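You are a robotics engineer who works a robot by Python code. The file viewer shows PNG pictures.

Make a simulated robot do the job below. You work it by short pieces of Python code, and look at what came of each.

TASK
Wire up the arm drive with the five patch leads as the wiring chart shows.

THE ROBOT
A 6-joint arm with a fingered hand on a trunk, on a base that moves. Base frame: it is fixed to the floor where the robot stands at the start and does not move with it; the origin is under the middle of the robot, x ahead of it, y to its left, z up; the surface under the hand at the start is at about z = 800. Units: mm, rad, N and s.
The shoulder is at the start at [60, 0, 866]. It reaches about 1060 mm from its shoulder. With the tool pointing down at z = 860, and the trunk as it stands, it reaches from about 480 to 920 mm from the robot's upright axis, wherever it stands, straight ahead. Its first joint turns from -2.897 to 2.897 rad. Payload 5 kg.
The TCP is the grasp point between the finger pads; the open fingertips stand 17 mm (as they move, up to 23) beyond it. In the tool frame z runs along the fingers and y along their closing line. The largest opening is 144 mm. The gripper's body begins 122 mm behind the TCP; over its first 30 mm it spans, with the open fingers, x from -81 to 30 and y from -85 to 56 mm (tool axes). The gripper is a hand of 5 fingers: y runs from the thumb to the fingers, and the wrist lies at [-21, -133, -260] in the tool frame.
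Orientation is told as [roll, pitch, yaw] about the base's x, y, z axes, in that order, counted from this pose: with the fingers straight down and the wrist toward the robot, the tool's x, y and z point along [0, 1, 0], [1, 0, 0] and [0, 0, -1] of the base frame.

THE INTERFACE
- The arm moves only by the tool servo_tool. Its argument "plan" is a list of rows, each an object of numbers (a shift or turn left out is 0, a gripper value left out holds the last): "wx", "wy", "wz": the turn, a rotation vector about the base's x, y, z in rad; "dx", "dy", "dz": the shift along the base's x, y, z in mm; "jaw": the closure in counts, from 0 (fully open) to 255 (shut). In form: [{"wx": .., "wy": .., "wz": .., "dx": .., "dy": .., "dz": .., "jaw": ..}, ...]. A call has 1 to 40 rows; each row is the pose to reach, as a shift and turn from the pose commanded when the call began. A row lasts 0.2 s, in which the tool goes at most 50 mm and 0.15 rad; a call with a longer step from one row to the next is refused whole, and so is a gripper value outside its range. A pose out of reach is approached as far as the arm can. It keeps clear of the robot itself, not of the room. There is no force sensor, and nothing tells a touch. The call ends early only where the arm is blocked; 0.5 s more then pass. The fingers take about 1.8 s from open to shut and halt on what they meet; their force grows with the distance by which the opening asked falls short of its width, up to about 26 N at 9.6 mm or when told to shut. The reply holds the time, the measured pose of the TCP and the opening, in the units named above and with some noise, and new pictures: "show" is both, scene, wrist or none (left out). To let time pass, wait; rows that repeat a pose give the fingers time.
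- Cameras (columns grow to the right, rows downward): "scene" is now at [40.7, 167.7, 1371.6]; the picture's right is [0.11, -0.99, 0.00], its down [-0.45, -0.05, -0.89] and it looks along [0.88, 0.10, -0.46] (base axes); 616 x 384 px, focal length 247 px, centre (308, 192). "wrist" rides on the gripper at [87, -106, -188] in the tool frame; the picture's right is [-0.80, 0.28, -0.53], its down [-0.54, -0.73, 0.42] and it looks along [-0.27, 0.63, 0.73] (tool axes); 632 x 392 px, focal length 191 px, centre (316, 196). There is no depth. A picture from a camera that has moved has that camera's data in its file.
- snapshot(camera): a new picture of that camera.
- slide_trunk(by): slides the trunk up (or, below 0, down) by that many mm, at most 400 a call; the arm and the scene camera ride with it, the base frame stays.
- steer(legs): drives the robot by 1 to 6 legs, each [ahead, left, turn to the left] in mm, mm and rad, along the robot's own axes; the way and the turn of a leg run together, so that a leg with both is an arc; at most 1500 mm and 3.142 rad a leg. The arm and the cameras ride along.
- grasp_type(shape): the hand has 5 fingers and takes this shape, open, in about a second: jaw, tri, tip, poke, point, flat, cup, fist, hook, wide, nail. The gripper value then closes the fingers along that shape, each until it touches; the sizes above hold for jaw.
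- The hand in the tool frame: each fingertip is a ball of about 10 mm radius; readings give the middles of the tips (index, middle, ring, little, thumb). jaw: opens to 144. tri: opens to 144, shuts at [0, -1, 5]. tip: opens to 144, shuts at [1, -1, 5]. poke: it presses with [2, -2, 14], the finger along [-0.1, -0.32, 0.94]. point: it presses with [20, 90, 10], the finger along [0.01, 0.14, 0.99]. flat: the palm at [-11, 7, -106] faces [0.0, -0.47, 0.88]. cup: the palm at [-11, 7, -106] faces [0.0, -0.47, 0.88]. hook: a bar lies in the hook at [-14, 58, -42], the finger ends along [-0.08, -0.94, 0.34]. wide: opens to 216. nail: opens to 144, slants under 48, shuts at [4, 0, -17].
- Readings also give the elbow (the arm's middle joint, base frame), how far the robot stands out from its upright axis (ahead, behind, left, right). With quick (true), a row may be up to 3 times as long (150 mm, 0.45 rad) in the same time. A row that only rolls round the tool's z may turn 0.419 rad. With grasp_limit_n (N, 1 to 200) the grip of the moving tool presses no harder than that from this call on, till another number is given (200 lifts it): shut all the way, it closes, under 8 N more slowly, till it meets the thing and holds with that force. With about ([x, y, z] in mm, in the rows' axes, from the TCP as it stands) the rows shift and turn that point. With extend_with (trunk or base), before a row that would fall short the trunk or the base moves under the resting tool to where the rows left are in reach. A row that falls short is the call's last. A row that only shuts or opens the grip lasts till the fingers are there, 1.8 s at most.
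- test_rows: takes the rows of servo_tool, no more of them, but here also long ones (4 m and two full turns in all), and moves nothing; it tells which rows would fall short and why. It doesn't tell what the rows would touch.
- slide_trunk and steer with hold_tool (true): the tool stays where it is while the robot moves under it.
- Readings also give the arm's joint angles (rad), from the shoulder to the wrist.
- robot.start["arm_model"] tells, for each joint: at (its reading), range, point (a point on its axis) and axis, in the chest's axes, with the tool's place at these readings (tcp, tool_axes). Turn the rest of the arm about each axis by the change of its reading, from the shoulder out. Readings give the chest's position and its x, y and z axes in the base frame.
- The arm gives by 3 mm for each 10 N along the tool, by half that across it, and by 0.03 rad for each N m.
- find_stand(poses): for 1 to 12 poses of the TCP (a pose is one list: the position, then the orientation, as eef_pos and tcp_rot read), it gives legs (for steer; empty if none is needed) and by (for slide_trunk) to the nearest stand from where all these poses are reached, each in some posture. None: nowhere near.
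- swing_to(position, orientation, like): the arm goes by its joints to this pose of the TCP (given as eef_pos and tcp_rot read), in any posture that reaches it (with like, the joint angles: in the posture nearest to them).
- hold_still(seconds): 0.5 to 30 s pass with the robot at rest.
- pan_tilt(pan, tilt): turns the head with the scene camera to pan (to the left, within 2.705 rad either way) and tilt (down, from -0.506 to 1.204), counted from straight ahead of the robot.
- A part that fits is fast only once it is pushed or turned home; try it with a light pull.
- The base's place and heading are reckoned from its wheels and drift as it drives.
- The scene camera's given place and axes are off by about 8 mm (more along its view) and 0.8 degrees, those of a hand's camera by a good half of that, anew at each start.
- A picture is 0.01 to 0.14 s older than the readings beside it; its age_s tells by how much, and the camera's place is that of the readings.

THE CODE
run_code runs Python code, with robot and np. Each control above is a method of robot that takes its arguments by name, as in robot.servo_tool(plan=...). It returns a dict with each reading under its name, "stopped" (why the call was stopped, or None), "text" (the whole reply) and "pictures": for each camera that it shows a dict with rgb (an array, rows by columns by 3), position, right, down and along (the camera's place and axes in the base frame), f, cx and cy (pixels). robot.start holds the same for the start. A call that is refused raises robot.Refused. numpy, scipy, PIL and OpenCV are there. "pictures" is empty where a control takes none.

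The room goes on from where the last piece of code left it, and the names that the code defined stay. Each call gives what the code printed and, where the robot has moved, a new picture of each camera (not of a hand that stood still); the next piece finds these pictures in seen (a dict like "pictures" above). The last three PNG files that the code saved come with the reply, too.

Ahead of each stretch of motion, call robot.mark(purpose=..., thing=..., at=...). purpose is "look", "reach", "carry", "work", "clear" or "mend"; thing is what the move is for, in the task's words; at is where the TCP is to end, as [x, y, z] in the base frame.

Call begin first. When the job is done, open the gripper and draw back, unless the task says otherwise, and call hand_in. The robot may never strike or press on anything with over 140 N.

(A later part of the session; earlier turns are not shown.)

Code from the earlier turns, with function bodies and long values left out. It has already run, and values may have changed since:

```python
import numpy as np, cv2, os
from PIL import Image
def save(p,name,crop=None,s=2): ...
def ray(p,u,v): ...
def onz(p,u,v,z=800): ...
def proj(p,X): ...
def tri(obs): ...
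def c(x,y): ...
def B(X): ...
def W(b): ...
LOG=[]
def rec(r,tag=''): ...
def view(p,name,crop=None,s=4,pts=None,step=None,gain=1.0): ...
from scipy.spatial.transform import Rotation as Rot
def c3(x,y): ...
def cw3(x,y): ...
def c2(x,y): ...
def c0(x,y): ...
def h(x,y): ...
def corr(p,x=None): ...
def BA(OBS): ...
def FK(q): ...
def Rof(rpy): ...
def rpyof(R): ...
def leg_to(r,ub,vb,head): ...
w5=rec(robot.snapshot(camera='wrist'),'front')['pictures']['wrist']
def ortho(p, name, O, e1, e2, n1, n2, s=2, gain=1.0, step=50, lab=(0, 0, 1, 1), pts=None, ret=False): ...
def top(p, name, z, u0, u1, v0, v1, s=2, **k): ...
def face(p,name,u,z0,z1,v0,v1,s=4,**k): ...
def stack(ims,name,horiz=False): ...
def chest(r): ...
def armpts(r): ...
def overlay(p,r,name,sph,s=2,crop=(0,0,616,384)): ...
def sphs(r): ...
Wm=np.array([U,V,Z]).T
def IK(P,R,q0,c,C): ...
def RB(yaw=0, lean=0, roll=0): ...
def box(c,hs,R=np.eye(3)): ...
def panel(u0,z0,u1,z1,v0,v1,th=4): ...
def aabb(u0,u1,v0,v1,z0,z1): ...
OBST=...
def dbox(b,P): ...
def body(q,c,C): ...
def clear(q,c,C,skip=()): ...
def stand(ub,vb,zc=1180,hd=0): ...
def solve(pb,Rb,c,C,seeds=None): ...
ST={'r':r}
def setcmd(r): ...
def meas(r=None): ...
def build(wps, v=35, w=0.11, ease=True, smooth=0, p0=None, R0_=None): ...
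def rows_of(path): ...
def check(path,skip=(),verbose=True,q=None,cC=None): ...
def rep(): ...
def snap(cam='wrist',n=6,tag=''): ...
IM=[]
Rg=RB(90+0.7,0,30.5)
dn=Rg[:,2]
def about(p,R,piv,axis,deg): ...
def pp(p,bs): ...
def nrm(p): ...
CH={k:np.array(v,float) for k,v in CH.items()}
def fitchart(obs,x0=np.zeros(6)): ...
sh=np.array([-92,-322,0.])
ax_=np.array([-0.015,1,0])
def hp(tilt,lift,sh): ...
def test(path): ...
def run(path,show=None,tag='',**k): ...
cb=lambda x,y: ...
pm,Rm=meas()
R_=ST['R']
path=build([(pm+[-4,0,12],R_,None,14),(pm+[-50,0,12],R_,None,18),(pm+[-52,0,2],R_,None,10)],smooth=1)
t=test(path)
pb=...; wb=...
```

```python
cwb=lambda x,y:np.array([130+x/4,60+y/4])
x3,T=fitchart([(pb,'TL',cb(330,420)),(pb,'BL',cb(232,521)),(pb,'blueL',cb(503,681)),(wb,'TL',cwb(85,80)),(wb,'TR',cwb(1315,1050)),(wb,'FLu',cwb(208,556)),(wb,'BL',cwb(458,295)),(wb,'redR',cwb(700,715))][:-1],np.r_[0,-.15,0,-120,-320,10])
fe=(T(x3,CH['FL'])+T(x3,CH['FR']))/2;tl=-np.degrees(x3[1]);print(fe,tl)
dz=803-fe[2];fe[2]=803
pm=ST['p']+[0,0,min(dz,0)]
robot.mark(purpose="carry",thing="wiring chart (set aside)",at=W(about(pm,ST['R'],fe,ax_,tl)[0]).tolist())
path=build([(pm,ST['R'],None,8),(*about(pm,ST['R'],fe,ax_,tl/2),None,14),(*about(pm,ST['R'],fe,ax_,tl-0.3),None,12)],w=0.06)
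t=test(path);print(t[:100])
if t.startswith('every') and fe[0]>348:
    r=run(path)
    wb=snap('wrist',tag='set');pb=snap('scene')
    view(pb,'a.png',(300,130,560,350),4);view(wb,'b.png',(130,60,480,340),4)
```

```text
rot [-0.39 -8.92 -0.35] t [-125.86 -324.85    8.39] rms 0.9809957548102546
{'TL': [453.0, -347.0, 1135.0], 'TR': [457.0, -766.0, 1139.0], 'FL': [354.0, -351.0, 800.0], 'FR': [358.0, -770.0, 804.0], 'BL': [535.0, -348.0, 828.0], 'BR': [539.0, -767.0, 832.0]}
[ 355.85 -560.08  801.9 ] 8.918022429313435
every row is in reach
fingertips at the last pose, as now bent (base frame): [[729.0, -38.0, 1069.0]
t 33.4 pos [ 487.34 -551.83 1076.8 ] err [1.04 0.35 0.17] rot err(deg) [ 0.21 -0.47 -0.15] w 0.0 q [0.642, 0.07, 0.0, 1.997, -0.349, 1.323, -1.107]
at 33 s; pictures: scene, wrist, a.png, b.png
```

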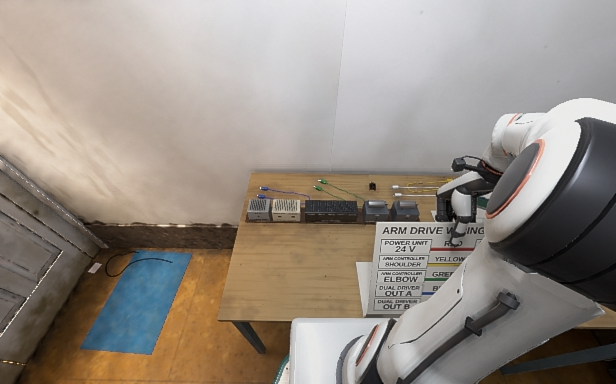

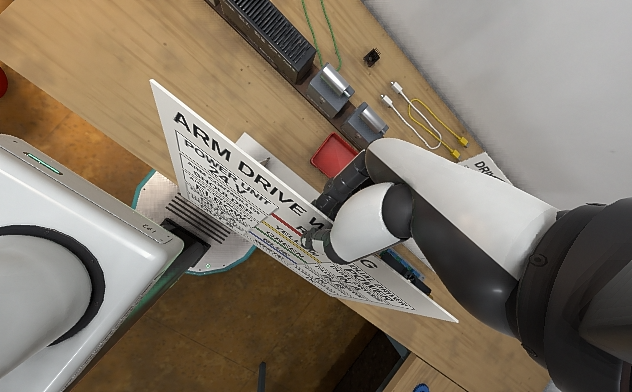

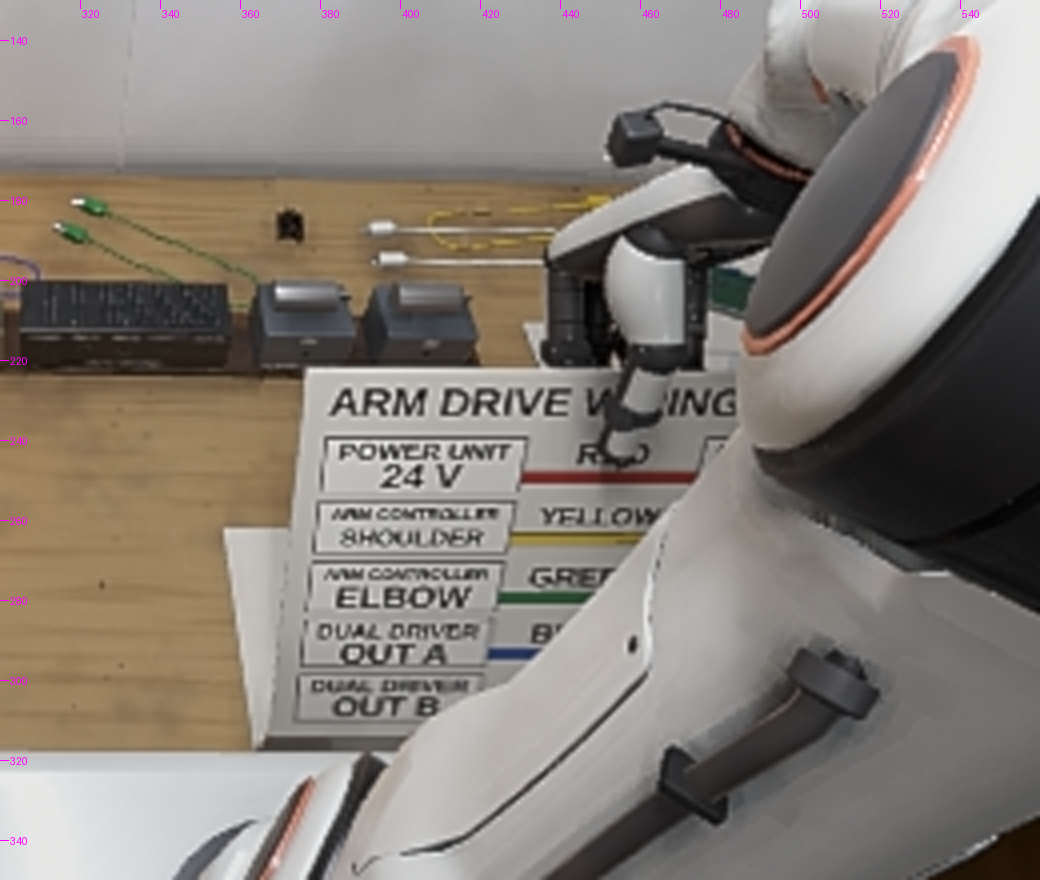

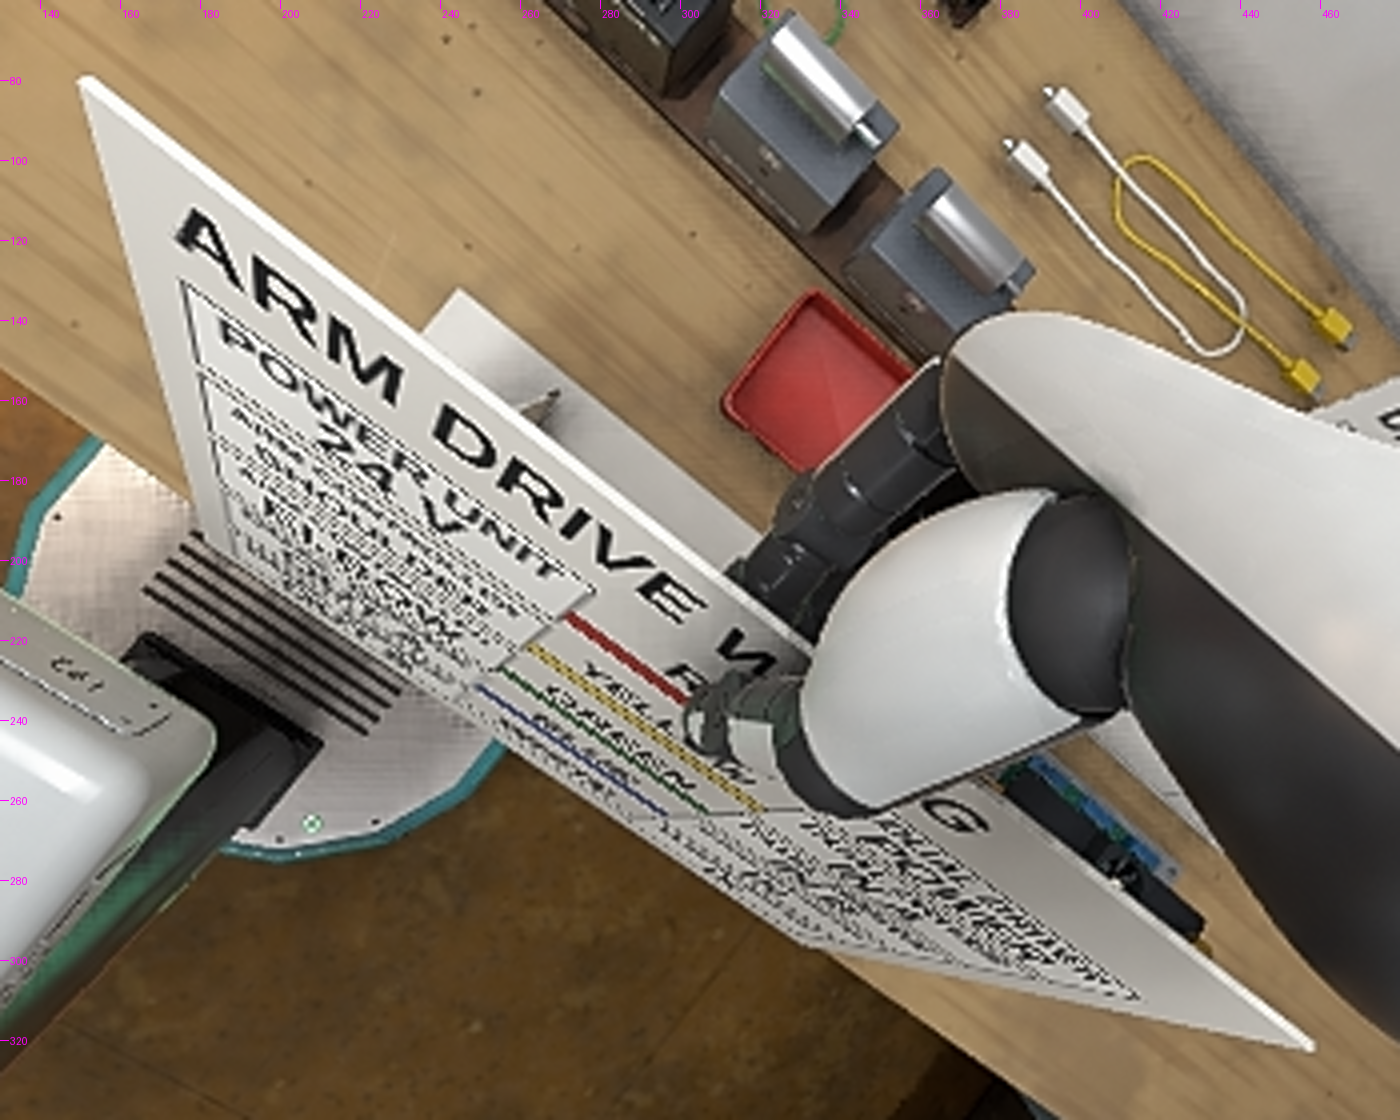

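```python
CSH=np.array([-98,-325,0.])
OBST['chart']=panel(455-98,864,607-98,1120,-20-325,-444-325);OBST['foot']=aabb(452-98,640-98,-345,-769,800,809)
OBST['gusset']=panel(530,803,450,990,-420,-690);OBST['plat']=aabb(0,315,-130,-510,880,1003)
CAMP=np.array([87,-106,-188.]);CAMR=np.array([[-0.80,0.28,-0.53],[-0.54,-0.73,0.42],[-0.27,0.63,0.73]]).T
# precise nominal mount from logged data
Ps=[];Rs=[]
for q in LOG+IM:
    if q['cam']=='wrist':
        R=Rof(q['r']['tcp_rot']);Ps.append(R.T@(q['position']-q['r']['eef_pos']));Rs.append(R.T@np.array([q['right'],q['down'],q['along']]).T)
print(np.array(Ps).mean(0),np.array(Ps).std(0),np.array(Rs).std(0).max())
CAMP=np.array(Ps).mean(0);CAMR=Rot.from_matrix(np.array(Rs)).mean().as_matrix();print((CAMR.T*1000))
def vcam(p,R):
    Rc=Wm@R@CAMR;return dict(position=W(p+R@CAMP),right=Rc[:,0],down=Rc[:,1],along=Rc[:,2],f=191.2,cx=316.,cy=196.,cam='wrist')
def evalview(p,R,vs=(35,-45,-95,-170,-250,-340,-440,-570)):
    c=corr(vcam(p,R));print('cam',B(c['position']))
    for v in vs:
        X=np.array([716,v,838.]);a=proj(c,W(X));print('  ',v,np.round(a),'mm/px %.2f %.2f'%(1/np.linalg.norm(proj(c,W(X+[0,1,0]))-a),1/np.linalg.norm(proj(c,W(X+[0,0,1]))-a)))
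RL=RB(75,0,0)
RL=Rot.from_euler('z',-12,degrees=True).as_matrix()@Rot.from_euler('y',-40,degrees=True).as_matrix()@RB(90)
PL=np.array([765,-300,915.]);evalview(PL,RL)
R_=ST['R'];dn=Rg[:,2]
path=build([(ST['p'],R_,150),(ST['p']-dn*85,R_,150),(np.array([620,-330,1160]),RB(85),170),(np.array([715,-270,1030]),Rot.from_euler('y',15,degrees=True).as_matrix()@RL,200),(PL,RL,215)],smooth=1)
check(path);print(test(path)[:100])
```

```text
Traceback (most recent call last):
  File "code32", line 10, in <module>
    R=Rof(q['r']['tcp_rot']);Ps.append(R.T@(q['position']-q['r']['eef_pos']));Rs.append(R.T@np.array([q['right'],q['down'],q['along']]).T)
          ~~~~~~^^^^^^^^^^^
KeyError: 'tcp_rot'
at 33 s; pictures: none, as the robot has not moved
```

```python
Ps=[];Rs=[]
for q in LOG+IM:
    if q['cam']=='wrist' and 'tcp_rot' in q['r']:
        R=Rof(q['r']['tcp_rot']);Ps.append(R.T@(q['position']-q['r']['eef_pos']));Rs.append(R.T@np.array([q['right'],q['down'],q['along']]).T)
print(np.array(Ps),np.array(Rs).std(0).max()*1000)
CAMP=np.array(Ps).mean(0);CAMR=Rot.from_matrix(np.array(Rs)).mean().as_matrix();print((CAMR.T*1000))
def vcam(p,R):
    Rc=Wm@R@CAMR;return dict(position=W(p+R@CAMP),right=Rc[:,0],down=Rc[:,1],along=Rc[:,2],f=191.2,cx=316.,cy=196.,cam='wrist')
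def evalview(p,R,vs=(35,-45,-95,-170,-250,-340,-440,-570)):
    c=corr(vcam(p,R));print('cam',B(c['position']))
    for v in vs:
        X=np.array([716,v,838.]);a=proj(c,W(X));print('  ',v,np.round(a),'mm/px %.2f %.2f'%(1/np.linalg.norm(proj(c,W(X+[0,1,0]))-a),1/np.linalg.norm(proj(c,W(X+[0,0,1]))-a)))
RL=Rot.from_euler('z',-12,degrees=True).as_matrix()@Rot.from_euler('y',-40,degrees=True).as_matrix()@RB(90)
PL=np.array([765,-300,915.]);evalview(PL,RL)
R_=ST['R'];dn=Rg[:,2]
path=build([(ST['p'],R_,150),(ST['p']-dn*85,R_,150),(np.array([620,-330,1160]),RB(85),170),(np.array([715,-270,1030]),Rot.from_euler('y',15,degrees=True).as_matrix()@RL,200),(PL,RL,215)],smooth=1)
check(path);print(test(path)[:100])
```

```text
[[  86.86 -105.11 -186.48]
 [  87.43 -105.27 -188.22]
 [  86.49 -106.1  -187.46]
 [  87.06 -106.6  -187.33]
 [  86.76 -105.49 -188.86]
 [  88.34 -104.82 -188.46]
 [  85.25 -104.21 -187.  ]
 [  86.23 -105.37 -188.76]] 1.2871676580980793
[[-796.29  284.53 -533.83]
 [-542.79 -725.64  422.89]
 [-267.04  626.49  732.25]]
cam [ 570.65 -166.78  982.17]
   35 [-618.   65.] mm/px 0.10 0.33
   -45 [-130.  194.] mm/px 0.26 0.60
   -95 [ 19. 233.] mm/px 0.40 0.73
   -170 [158. 270.] mm/px 0.67 0.91
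   -250 [250. 294.] mm/px 1.04 1.10
   -340 [318. 312.] mm/px 1.55 1.31
   -440 [370. 326.] mm/px 2.23 1.54
   -570 [416. 338.] mm/px 3.31 1.83
rows 23 maxdq 0.88 qend [-0.16  0.64  0.    2.43 -3.19  1.52  2.67] bad [(20, np.float64(0.0), [-0.2, 0.4, 0.0, 2.5, -3.01, 1.22, 2.67]), (21, np.float64(0.0), [-0.18, 0.56, 0.0, 2.46, -3.14, 1.44, 2.68])] {'chart': (19, 'hand', 0), 'dev': (34, 'hand', 22)}
would fall short: row 21, 22, 23 (row 21: joint 3, 4 at its end (1 is at the shoulder); short by 24.
at 33 s; pictures: scene, wrist
```

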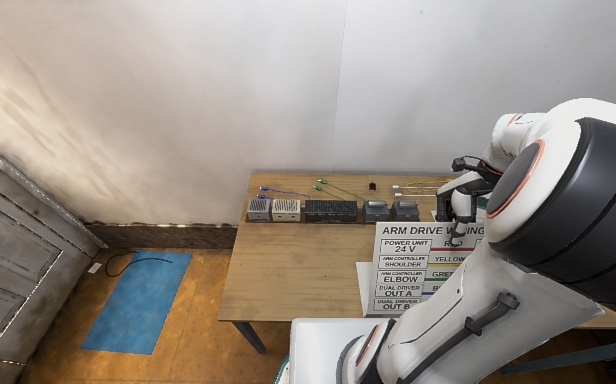

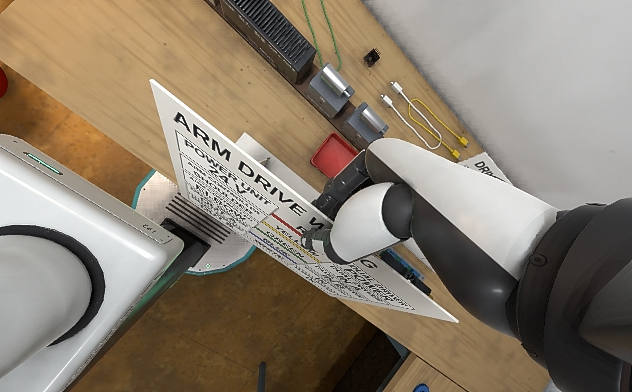

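```python
cT,CT=chest(ST['r']);cL=cT-[0,0,170]
def score(p,R,vs):
    c=corr(vcam(p,R));cam=B(c['position']);sc=[]
    for v in vs:
        X=np.array([716,v,838.]);a=proj(c,W(X))
        if (W(X)-c['position'])@c['along']<20 or not(10<a[0]<620 and 10<a[1]<382): return None
        if a[0]>275 and 130<a[1]<290 or (a[0]>480 and a[1]>190): return None
        sc.append(np.sqrt(1/np.linalg.norm(proj(c,W(X+[0,1,0]))-a)/np.linalg.norm(proj(c,W(X+[0,0,1]))-a)))
    return max(sc)
import itertools
res=[]
for yaw,pit,lean in itertools.product((30,45,60,75),(0,-15,-30,-45),(0,-15,-30)):
    R=RB(yaw,lean,0);R=Rot.from_rotvec(RB(yaw)[:,0]*np.radians(pit)).as_matrix()@R
    for u,v,z in itertools.product(range(600,800,25),range(-420,-150,30),(840,870,900,930)):
        sc=score(np.array([u,v,z]),R,(-170,-250,-340))
        if sc: res.append((sc,yaw,pit,lean,u,v,z,R))
res.sort(key=lambda a:a[0]);n=0;seen_=set()
for a in res:
    if a[1:4] in seen_: continue
    p=np.array(a[4:7],float);q,e=IK(W(p),Wm@a[7],[0,0.2,0,2,-1,1,1],cL,CT)
    if e>1e-3 or q[5]<0.3 or abs(q[4])>2.6 or q[3]>2.5 or abs(q[6])>2.9: continue
    cl=clear(q,cL,CT)
    if cl[0][0]<25 or p[2]<850: continue
    seen_.add(a[1:4]);print(np.round(a[0],2),a[1:7],q,cl[0],np.round(p+a[7]@CAMP));n+=1
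    if n>16:break
```

```text
1.4 (60, -30, 0, 775, -360, 900) [-0.16  0.11  0.    2.35 -2.26  0.84  2.26] (28, 'dev', 'hand') [ 658. -192. 1010.]
1.42 (60, -45, 0, 775, -330, 930) [-0.31  0.17  0.    2.41 -2.51  1.27  2.32] (42, 'dev', 'hand') [ 639. -151.  988.]
1.48 (45, -45, 0, 725, -360, 930) [-0.4   0.17  0.    2.4  -2.25  1.49  2.16] (52, 'dev', 'hand') [ 640. -152.  988.]
1.54 (45, -45, -15, 750, -330, 930) [-0.35  0.16  0.    2.47 -2.48  1.38  2.49] (44, 'dev', 'hand') [ 620. -150. 1000.]
1.55 (75, -30, 0, 775, -300, 900) [-0.17  0.06  0.    2.41 -2.56  0.7   2.47] (28, 'dev', 'hand') [ 619. -168. 1010.]
1.61 (60, -30, -15, 775, -300, 900) [-0.17  0.08  0.    2.43 -2.58  0.78  2.73] (27, 'dev', 'hand') [ 625. -173. 1024.]
1.62 (30, -15, -15, 675, -390, 870) [-0.15 -0.05  0.    2.49 -1.75  0.84  2.3 ] (27, 'chart', 'wrist') [ 628. -239. 1040.]
1.65 (45, -30, 0, 725, -360, 930) [-0.32  0.04  0.    2.34 -1.91  1.14  1.98] (64, 'motc', 'hand') [ 655. -168. 1040.]
1.67 (60, -15, 0, 775, -360, 900) [-0.09  0.08  0.    2.19 -1.6   0.55  1.72] (35, 'motc', 'hand') [ 688. -210. 1054.]
1.69 (30, -30, 0, 625, -360, 870) [-0.49  0.11  0.    2.45 -1.78  1.45  2.11] (69, 'dev', 'hand') [ 608. -156.  980.]
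1.69 (30, -45, 0, 625, -360, 870) [-0.59  0.32  0.    2.45 -2.    1.77  2.22] (72, 'gusset', 'hand') [ 597. -137.  928.]
1.71 (45, -15, 0, 675, -390, 900) [-0.15 -0.1   0.    2.4  -1.55  0.83  1.75] (27, 'chart', 'wrist') [ 630. -222. 1054.]
1.72 (30, -15, 0, 600, -360, 870) [-0.37 -0.09  0.    2.48 -1.49  1.19  1.9 ] (54, 'chart', 'flange') [ 600. -186. 1024.]
1.75 (45, -30, -15, 750, -330, 930) [-0.27  0.01  0.    2.41 -2.13  0.95  2.39] (59, 'dev', 'hand') [ 638. -168. 1054.]
1.75 (30, -30, -15, 675, -360, 930) [-0.39 -0.07  0.    2.49 -1.92  1.25  2.25] (63, 'chart', 'flange') [ 609. -175. 1054.]
1.79 (75, -15, 0, 775, -300, 900) [-0.12  0.05  0.    2.23 -1.7   0.35  1.77] (39, 'chart', 'fore') [ 652. -177. 1054.]
1.8 (30, -45, -15, 675, -330, 930) [-0.56  0.15  0.    2.48 -2.15  1.66  2.31] (84, 'dev', 'hand') [ 596. -123. 1000.]
at 33 s; pictures: none, as the robot has not moved
```

```python
def RP(yaw,pit,lean=0): return Rot.from_rotvec(RB(yaw)[:,0]*np.radians(pit)).as_matrix()@RB(yaw,lean,0)
robot.mark(purpose="clear",thing="wiring chart",at=W([660,-290,1150]).tolist())
R_=ST['R']
r=run([(ST['p'],R_,165)],grasp_limit_n=200)
path=build([(ST['p']-dn*80,R_,150),(np.array([600,-450,1180]),RP(80,20),150),(np.array([675,-290,1150]),RP(55,0),150)],smooth=1)
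check(path);t=test(path);print(t[:60])
if t.startswith('every'):
    r=run(path)
    wc=snap('wrist',tag='over');pc=snap('scene')
    view(pc,'a.png',(220,100,560,350),4)
```

```text
t 35.1 pos [ 486.56 -551.33 1078.3 ] err [0.26 0.85 1.67] rot err(deg) [ 0.2  -0.35 -0.27] w 50.5 q [0.642, 0.072, 0.0, 1.997, -0.351, 1.323, -1.107]
rows 13 maxdq 0.32 qend [-0.23 -0.17  0.    2.13 -0.91  0.97  0.95] bad [] {'chart': (24, 'hand', 0)}
every row is in reach
fingertips at the last pose, as now be
t 38.1 pos [ 673.66 -288.57 1148.2 ] err [-1.34  1.43 -1.8 ] rot err(deg) [-0.54 -0.46 -0.09] w 58.7 q [-0.237, -0.173, 0.0, 2.135, -0.932, 0.972, 0.974]
at 38 s; pictures: scene, wrist, a.png
```

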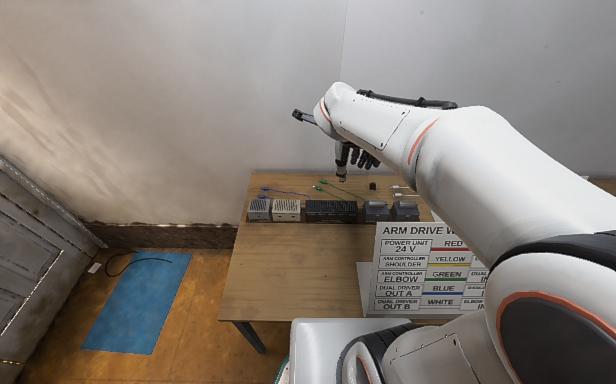

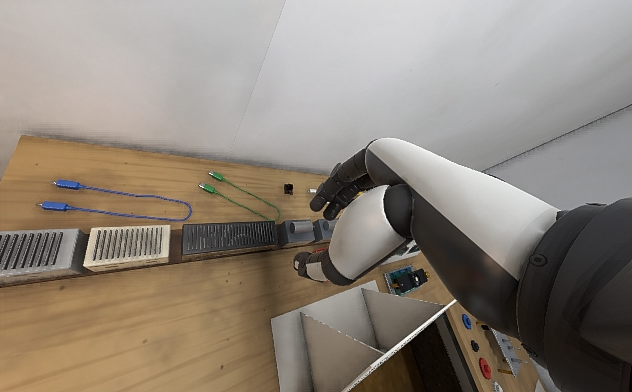

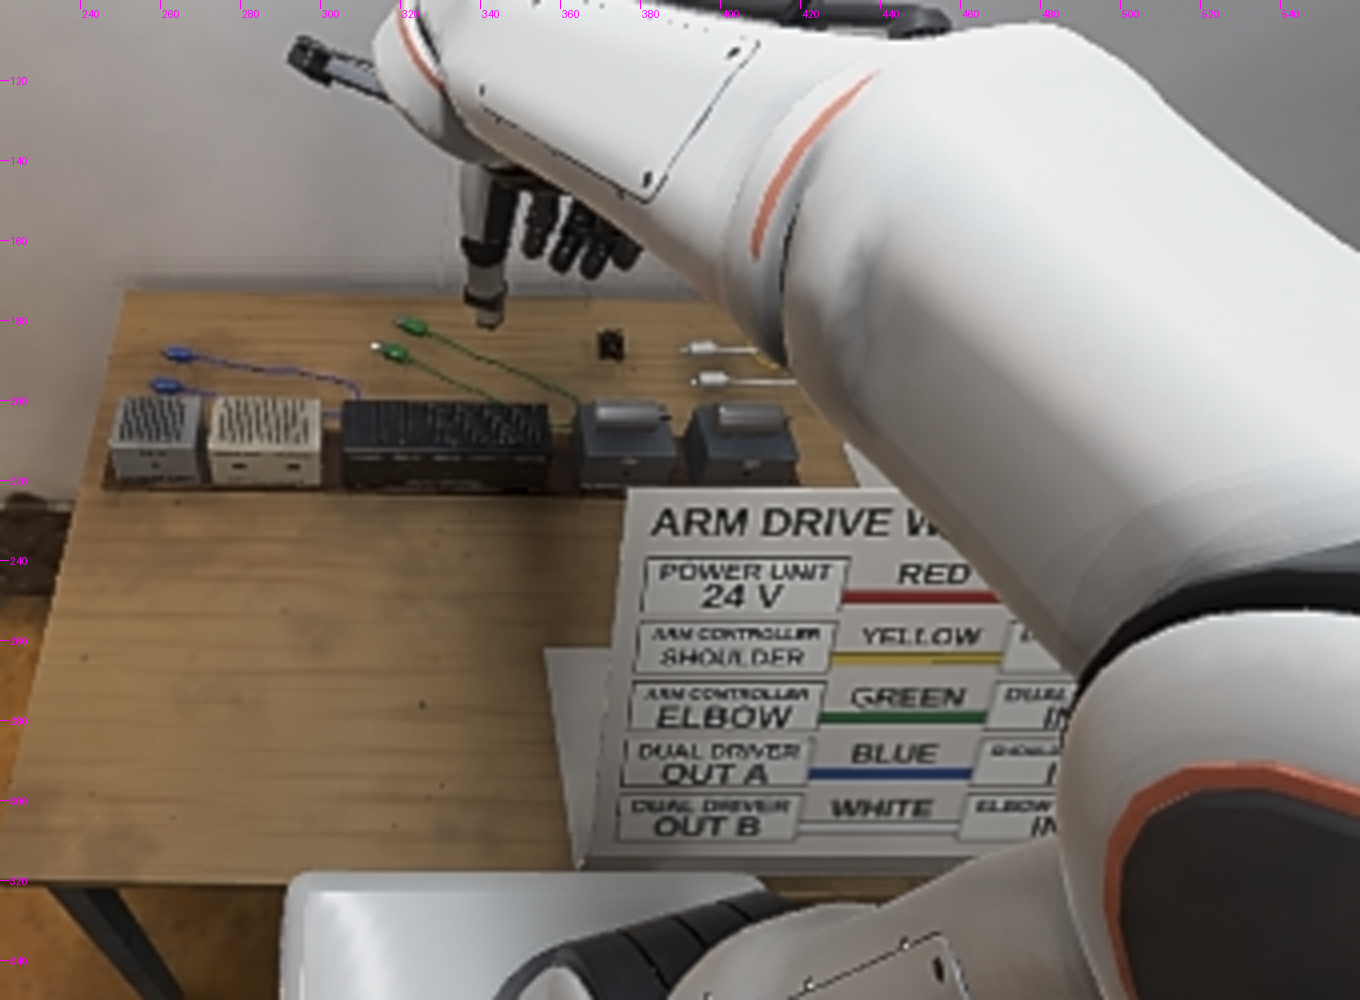

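```python
print(clear(np.array(ST['r']['joint angles']),cL,CT)[:3])
RL=RP(42,-30);PL=np.array([672,-345,878.])
robot.mark(purpose="look",thing="socket labels of the dual driver",at=W(PL).tolist())
r=robot.slide_trunk(by=-170);ST['r']=r;print(r['text'])
ST['p']=ST['p']+[0,0,-170];rep()
r=robot.grasp_type(shape='tip');ST['r']=r;ST['jaw']=0;print(r['fingertips'],r['width'])
OBST['plat']=aabb(0,315,-130,-510,700,835)
path=build([(PL,RL,170)])
check(path);t=test(path);print(t[:60]);evalview(PL,RL)
```

```text
[(87, 'chart', 'flange'), (118, 'motc', 'hand'), (120, 'dev', 'hand')]
time_s: 40.7
eef_pos: [680.6, 272.8, 980.3]
tcp_rot: [0.002, -0.008, 0.175]
width: 58.7
shape: jaw
fingertips: [[7.6, 39.9, 5.8], [-16.7, 40.2, 4.7], [-38.7, 40.3, -0.3], [-60.4, 43.0, -17.2], [0.6, -40.3, 3.6]]
joint angles: [-0.234, -0.171, 0.0, 2.135, -0.925, 0.967, 0.97]
elbow: [347.8, -108.1, 1361.8]
trunk travel left (down, up): [-413.0, 177.0]
robot x, y, heading: [317.8, -131.8, 0.795]
stands out: [619.0, 319.0, 319.0, 319.0]
chest position: [316.6, -132.6, 1004.2]
chest axes: [[0.7021, 0.7121, -0.0005], [-0.7121, 0.7021, -0.0005], [0.0, 0.0007, 1.0]]
head pan, tilt: [0.0, 0.852]
t 40.7 pos [ 674.16 -288.36  980.3 ] err [-0.84  1.64  0.3 ] rot err(deg) [-0.17 -0.44  0.03] w 58.7 q [-0.234, -0.171, 0.0, 2.135, -0.925, 0.967, 0.97]
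[[1.0, 78.3, 4.4], [-13.2, -5.2, -61.3], [-35.8, -11.6, -71.0], [-52.2, -12.7, -80.1], [-0.6, -80.5, 3.1]] 133.6
rows 8 maxdq 0.20 qend [-0.43  0.09  0.    2.46 -1.93  1.27  2.13] bad [] {'motc': (50, 'hand', 7), 'dev': (39, 'hand', 7), 'mot': (52, 'hand', 7)}
every row is in reach
fingertips at the last pose, as now be
cam [ 603.09 -134.11  981.97]
   35 [1206.  131.] mm/px 0.08 0.12
   -45 [-2076.   461.] mm/px 0.01 0.02
   -95 [-255.  278.] mm/px 0.10 0.45
   -170 [103. 242.] mm/px 0.43 0.92
   -250 [220. 230.] mm/px 1.05 1.24
   -340 [281. 224.] mm/px 2.07 1.60
   -440 [317. 220.] mm/px 3.59 2.01
   -570 [345. 218.] mm/px 6.21 2.55
at 42 s; pictures: scene, wrist
```

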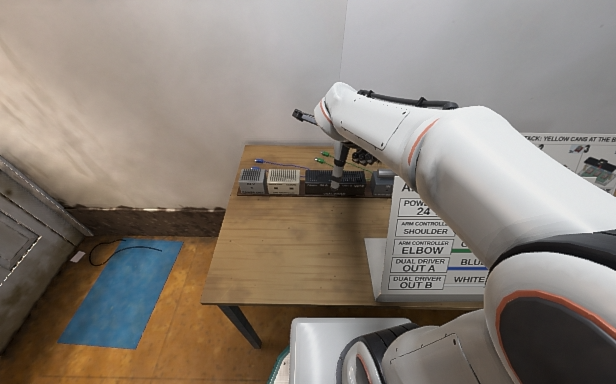

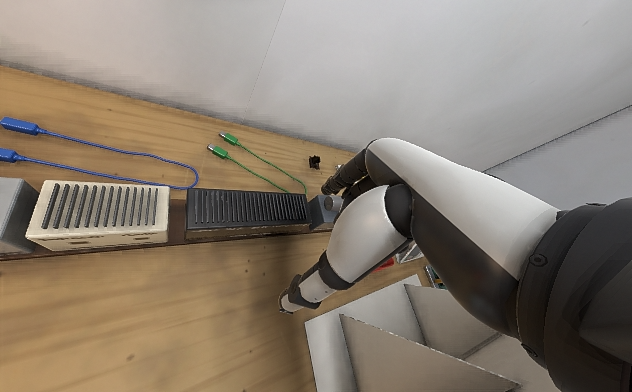

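```python
RL=RP(50,-32);PL=np.array([712,-385,908.])
path=build([(PL,RL,200)])
q,bad,worst=check(path);t=test(path);print(t[:60]);evalview(PL,RL,(-170,-250,-340,-440,-570))
if t.startswith('every') and min(v[0] for v in worst.values())>15:
    r=run(path);print(r['fingertips'])
    wd=snap('wrist',12,tag='driver')
    face(wd,'a.png',716,795,885,-130,-630,3,gain=1.6,step=20)
    view(wd,'b.png',(40,170,360,310),4.5,gain=1.6)
```

```text
rows 9 maxdq 0.18 qend [-0.23  0.01  0.    2.47 -2.13  1.05  2.17] bad [] {'chart': (54, 'flange', 4), 'motc': (37, 'hand', 8), 'dev': (56, 'hand', 8), 'mot': (64, 'hand', 8)}
every row is in reach
fingertips at the last pose, as now be
cam [ 611.72 -183.51 1004.83]
   -170 [-25. 306.] mm/px 0.24 0.83
   -250 [170. 278.] mm/px 0.68 1.12
   -340 [260. 265.] mm/px 1.44 1.44
   -440 [311. 258.] mm/px 2.63 1.82
   -570 [347. 252.] mm/px 4.70 2.32
t 46.7 pos [ 712.83 -384.31  907.2 ] err [ 0.83  0.69 -0.8 ] rot err(deg) [ 0.09 -0.57  0.2 ] w 29.1 q [-0.232, 0.014, 0.0, 2.477, -2.152, 1.058, 2.196]
[[0.2, 24.2, 5.4], [-12.0, -5.5, -67.0], [-35.1, -9.7, -78.0], [-50.7, -11.8, -88.3], [0.3, -26.9, 4.5]]
at 47 s; pictures: scene, wrist, a.png, b.png
```

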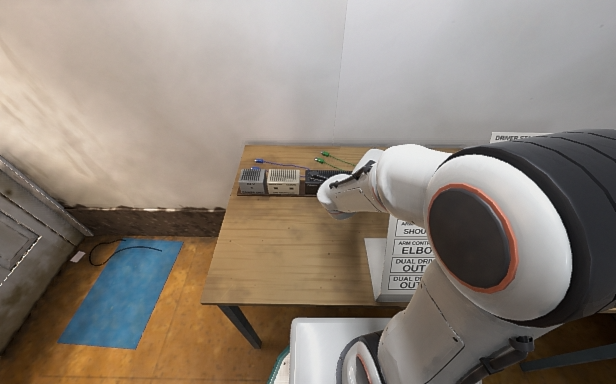

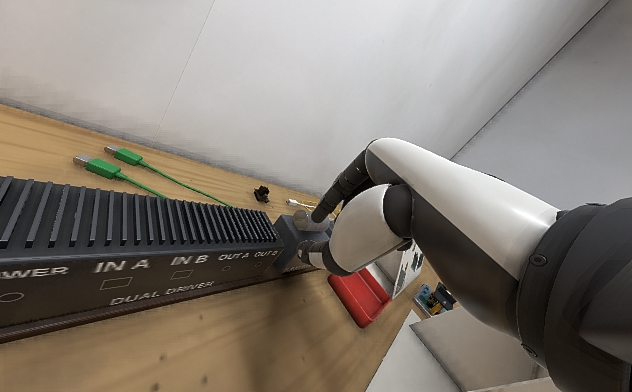

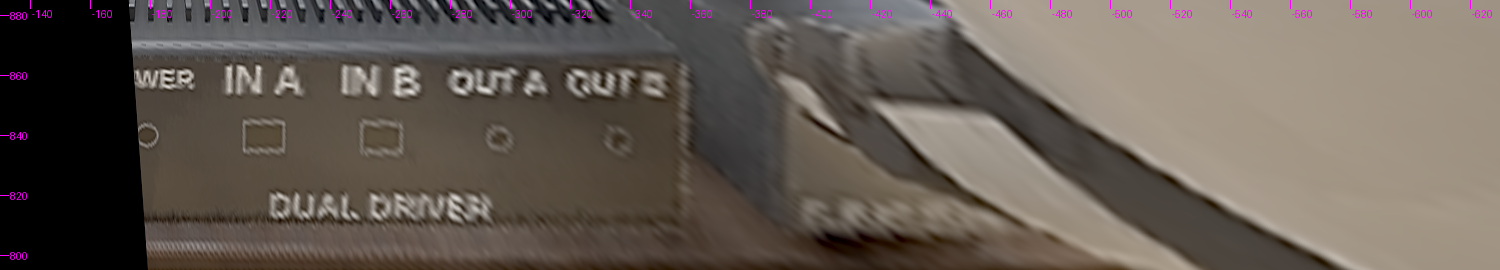

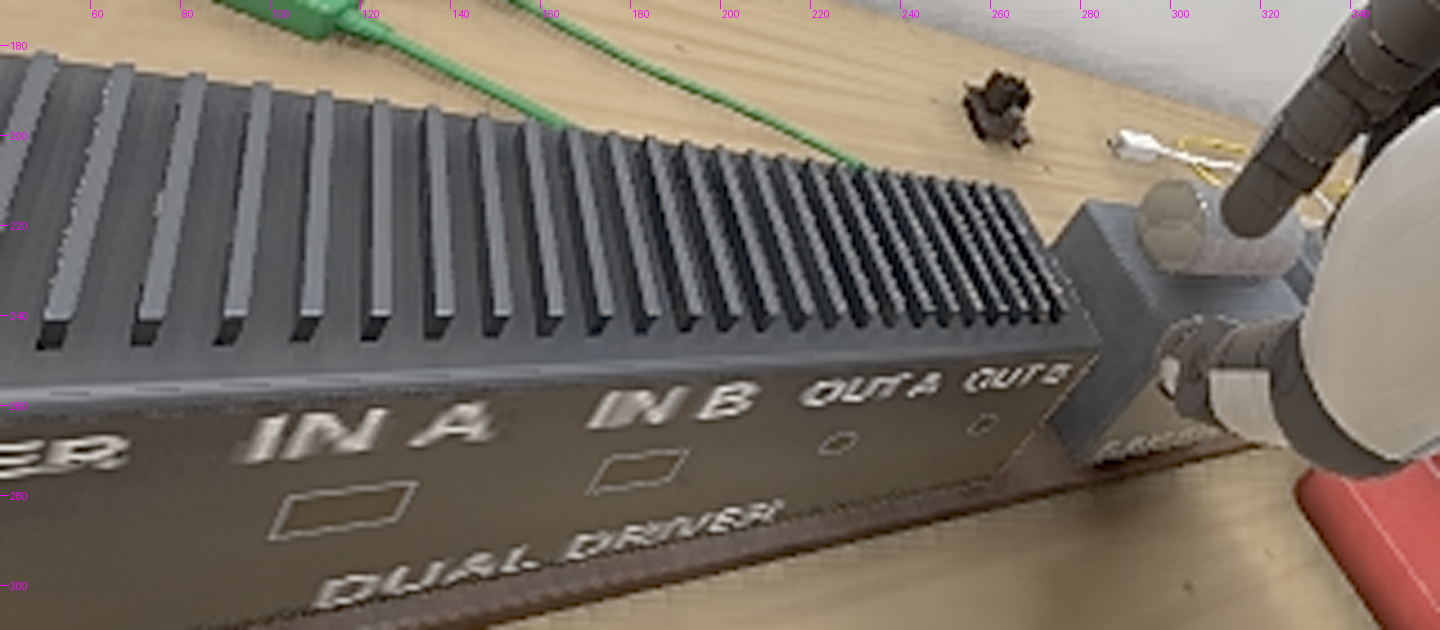

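```python
for i,q in enumerate(IM): print(i,q['cam'],q['tag'],np.round(B(q['position'])))
WS=[q for q in IM if q['cam']=='wrist']
stack([face(q,None,718,795,885,-370,-640,5,gain=1.4,step=20) for q in WS if q['tag'] in('set',)][1:],'a.png')
view(wd,'b.png',(60,130,200,200),9,gain=1.2)
```

```text
0 wrist prechart [ 630. -146. 1362.]
1 scene  [ 154. -161. 1644.]
2 wrist grip [ 590. -144. 1295.]
3 scene  [ 154. -161. 1644.]
4 wrist test [ 580. -147. 1297.]
5 scene  [ 154. -161. 1644.]
6 wrist lift [ 484. -146. 1331.]
7 scene  [ 153. -161. 1644.]
8 wrist set [ 403. -326. 1344.]
9 scene  [ 153. -162. 1644.]
10 wrist set [ 490. -471. 1309.]
11 scene  [ 152. -162. 1644.]
12 wrist set [ 440. -476. 1311.]
13 scene  [ 153. -163. 1644.]
14 wrist set [ 514. -473. 1294.]
15 scene  [ 154. -163. 1644.]
16 wrist over [ 636. -155. 1336.]
17 scene  [ 154. -161. 1644.]
18 wrist driver [ 622. -197. 1009.]
at 47 s; pictures: a.png, b.png
```

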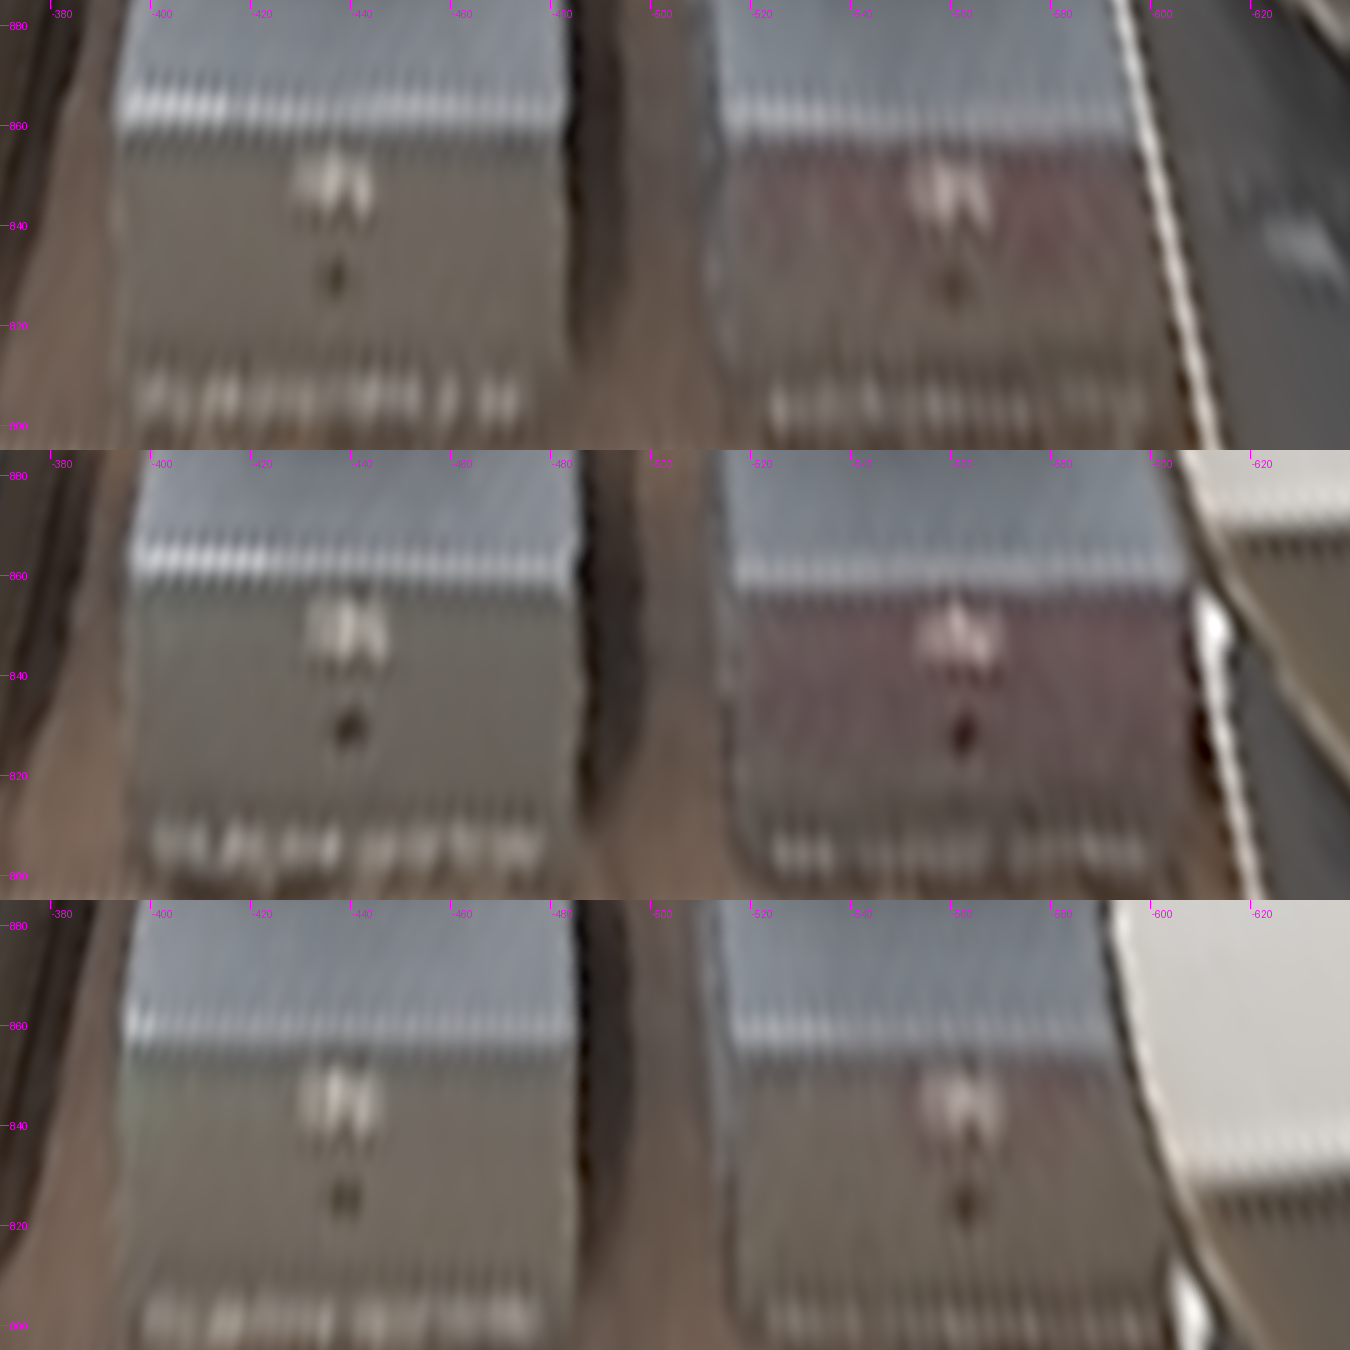

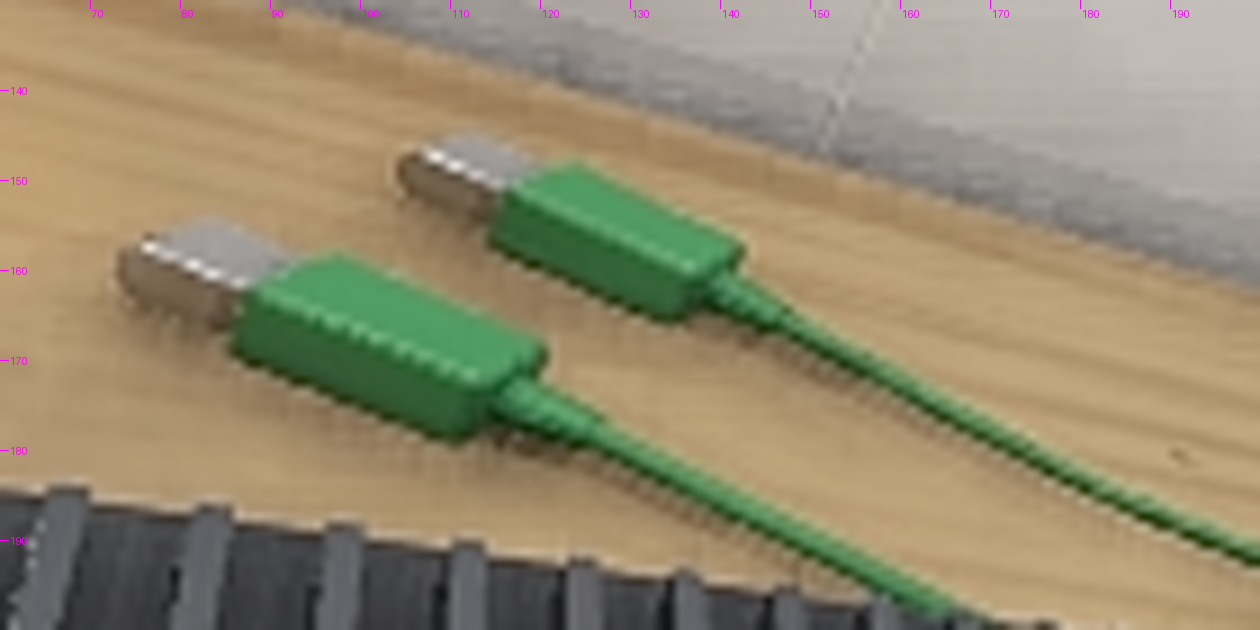

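```python
np.set_printoptions(precision=2,suppress=True)
for i in range(4):
    r=robot.hold_still(seconds=0.5);p=robot.snapshot(camera='wrist')['pictures']['wrist']
    Rc=np.array([p['right'],p['down'],p['along']]).T;Rt=Rc@CAMR.T;t,R,_,_=armpts(r)
    f=lambda R:np.degrees(Rot.from_matrix(Wm.T@R@ST['R'].T).as_rotvec())
    print(B(r['eef_pos'])-ST['p'],f(Rof(r['tcp_rot'])),'| cam',B(p['position']-Rt@CAMP)-ST['p'],f(Rt),'| fk',B(t)-ST['p'],f(R),r['chest position'],r['fingertips'][0],r['fingertips'][4])
ST['r']=r
wd2=snap('wrist',12,tag='driver2')
a=nrm(wd)[170:320,0:300].mean(2);b=nrm(wd2)[170:320,0:300].mean(2);print(cv2.phaseCorrelate(a,b))
```

```text
[-0.3   1.39 -1.4 ] [ 0.1  -0.57  0.32] | cam [-0.89  0.91 -1.66] [-0.04 -0.43  0.07] | fk [ 0.55  0.85 -2.15] [-0.   -0.44  0.19] [316.6, -132.6, 1004.1] [0.2, 24.2, 5.4] [0.3, -26.9, 4.5]
[-0.37  1.32 -1.4 ] [ 0.1  -0.57  0.32] | cam [-0.88  0.92 -1.66] [-0.03 -0.43  0.08] | fk [ 0.59  0.89 -2.13] [ 0.04 -0.48  0.17] [316.6, -132.6, 1004.1] [0.2, 24.2, 5.4] [0.3, -26.9, 4.5]
[-0.37  1.32 -1.4 ] [ 0.1  -0.57  0.32] | cam [-0.88  0.92 -1.66] [-0.03 -0.44  0.08] | fk [ 0.59  0.89 -2.13] [ 0.04 -0.48  0.17] [316.6, -132.6, 1004.1] [0.2, 24.2, 5.4] [0.3, -26.9, 4.5]
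[-0.37  1.32 -1.4 ] [ 0.1  -0.57  0.32] | cam [-0.88  0.92 -1.66] [-0.03 -0.43  0.08] | fk [ 0.59  0.89 -2.13] [ 0.04 -0.48  0.17] [316.6, -132.6, 1004.1] [0.2, 24.2, 5.4] [0.3, -26.9, 4.5]
((0.9586378852854693, 0.06698178154495338), 1.0043374510023328)
at 49 s; pictures: scene, wrist
```

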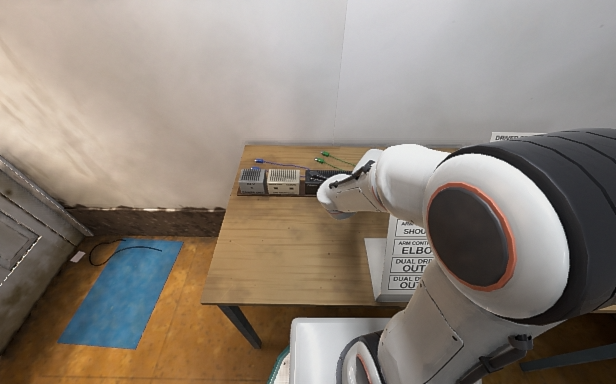

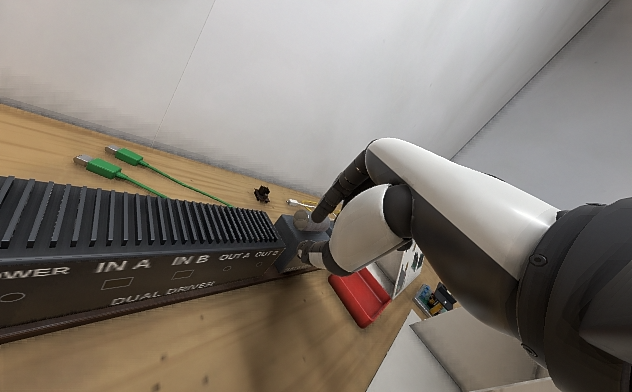

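```python
w5['tag']='front';w5['r']=[q for q in LOG if q['tag']=='front' and q['cam']=='scene'][0]['r']
WS=[w5]+[q for q in IM if q['cam']=='wrist']
sel=[0,1,5,7,9,11]
ims=[top(WS[i],None,803,340,1010,130,-700,0.9) for i in sel]
stack([Image.fromarray(np.hstack([np.array(a) for a in ims[k:k+2]])) for k in (0,2,4)],'a.png')
print(len(WS))
```

```text
12
at 49 s; pictures: a.png
```

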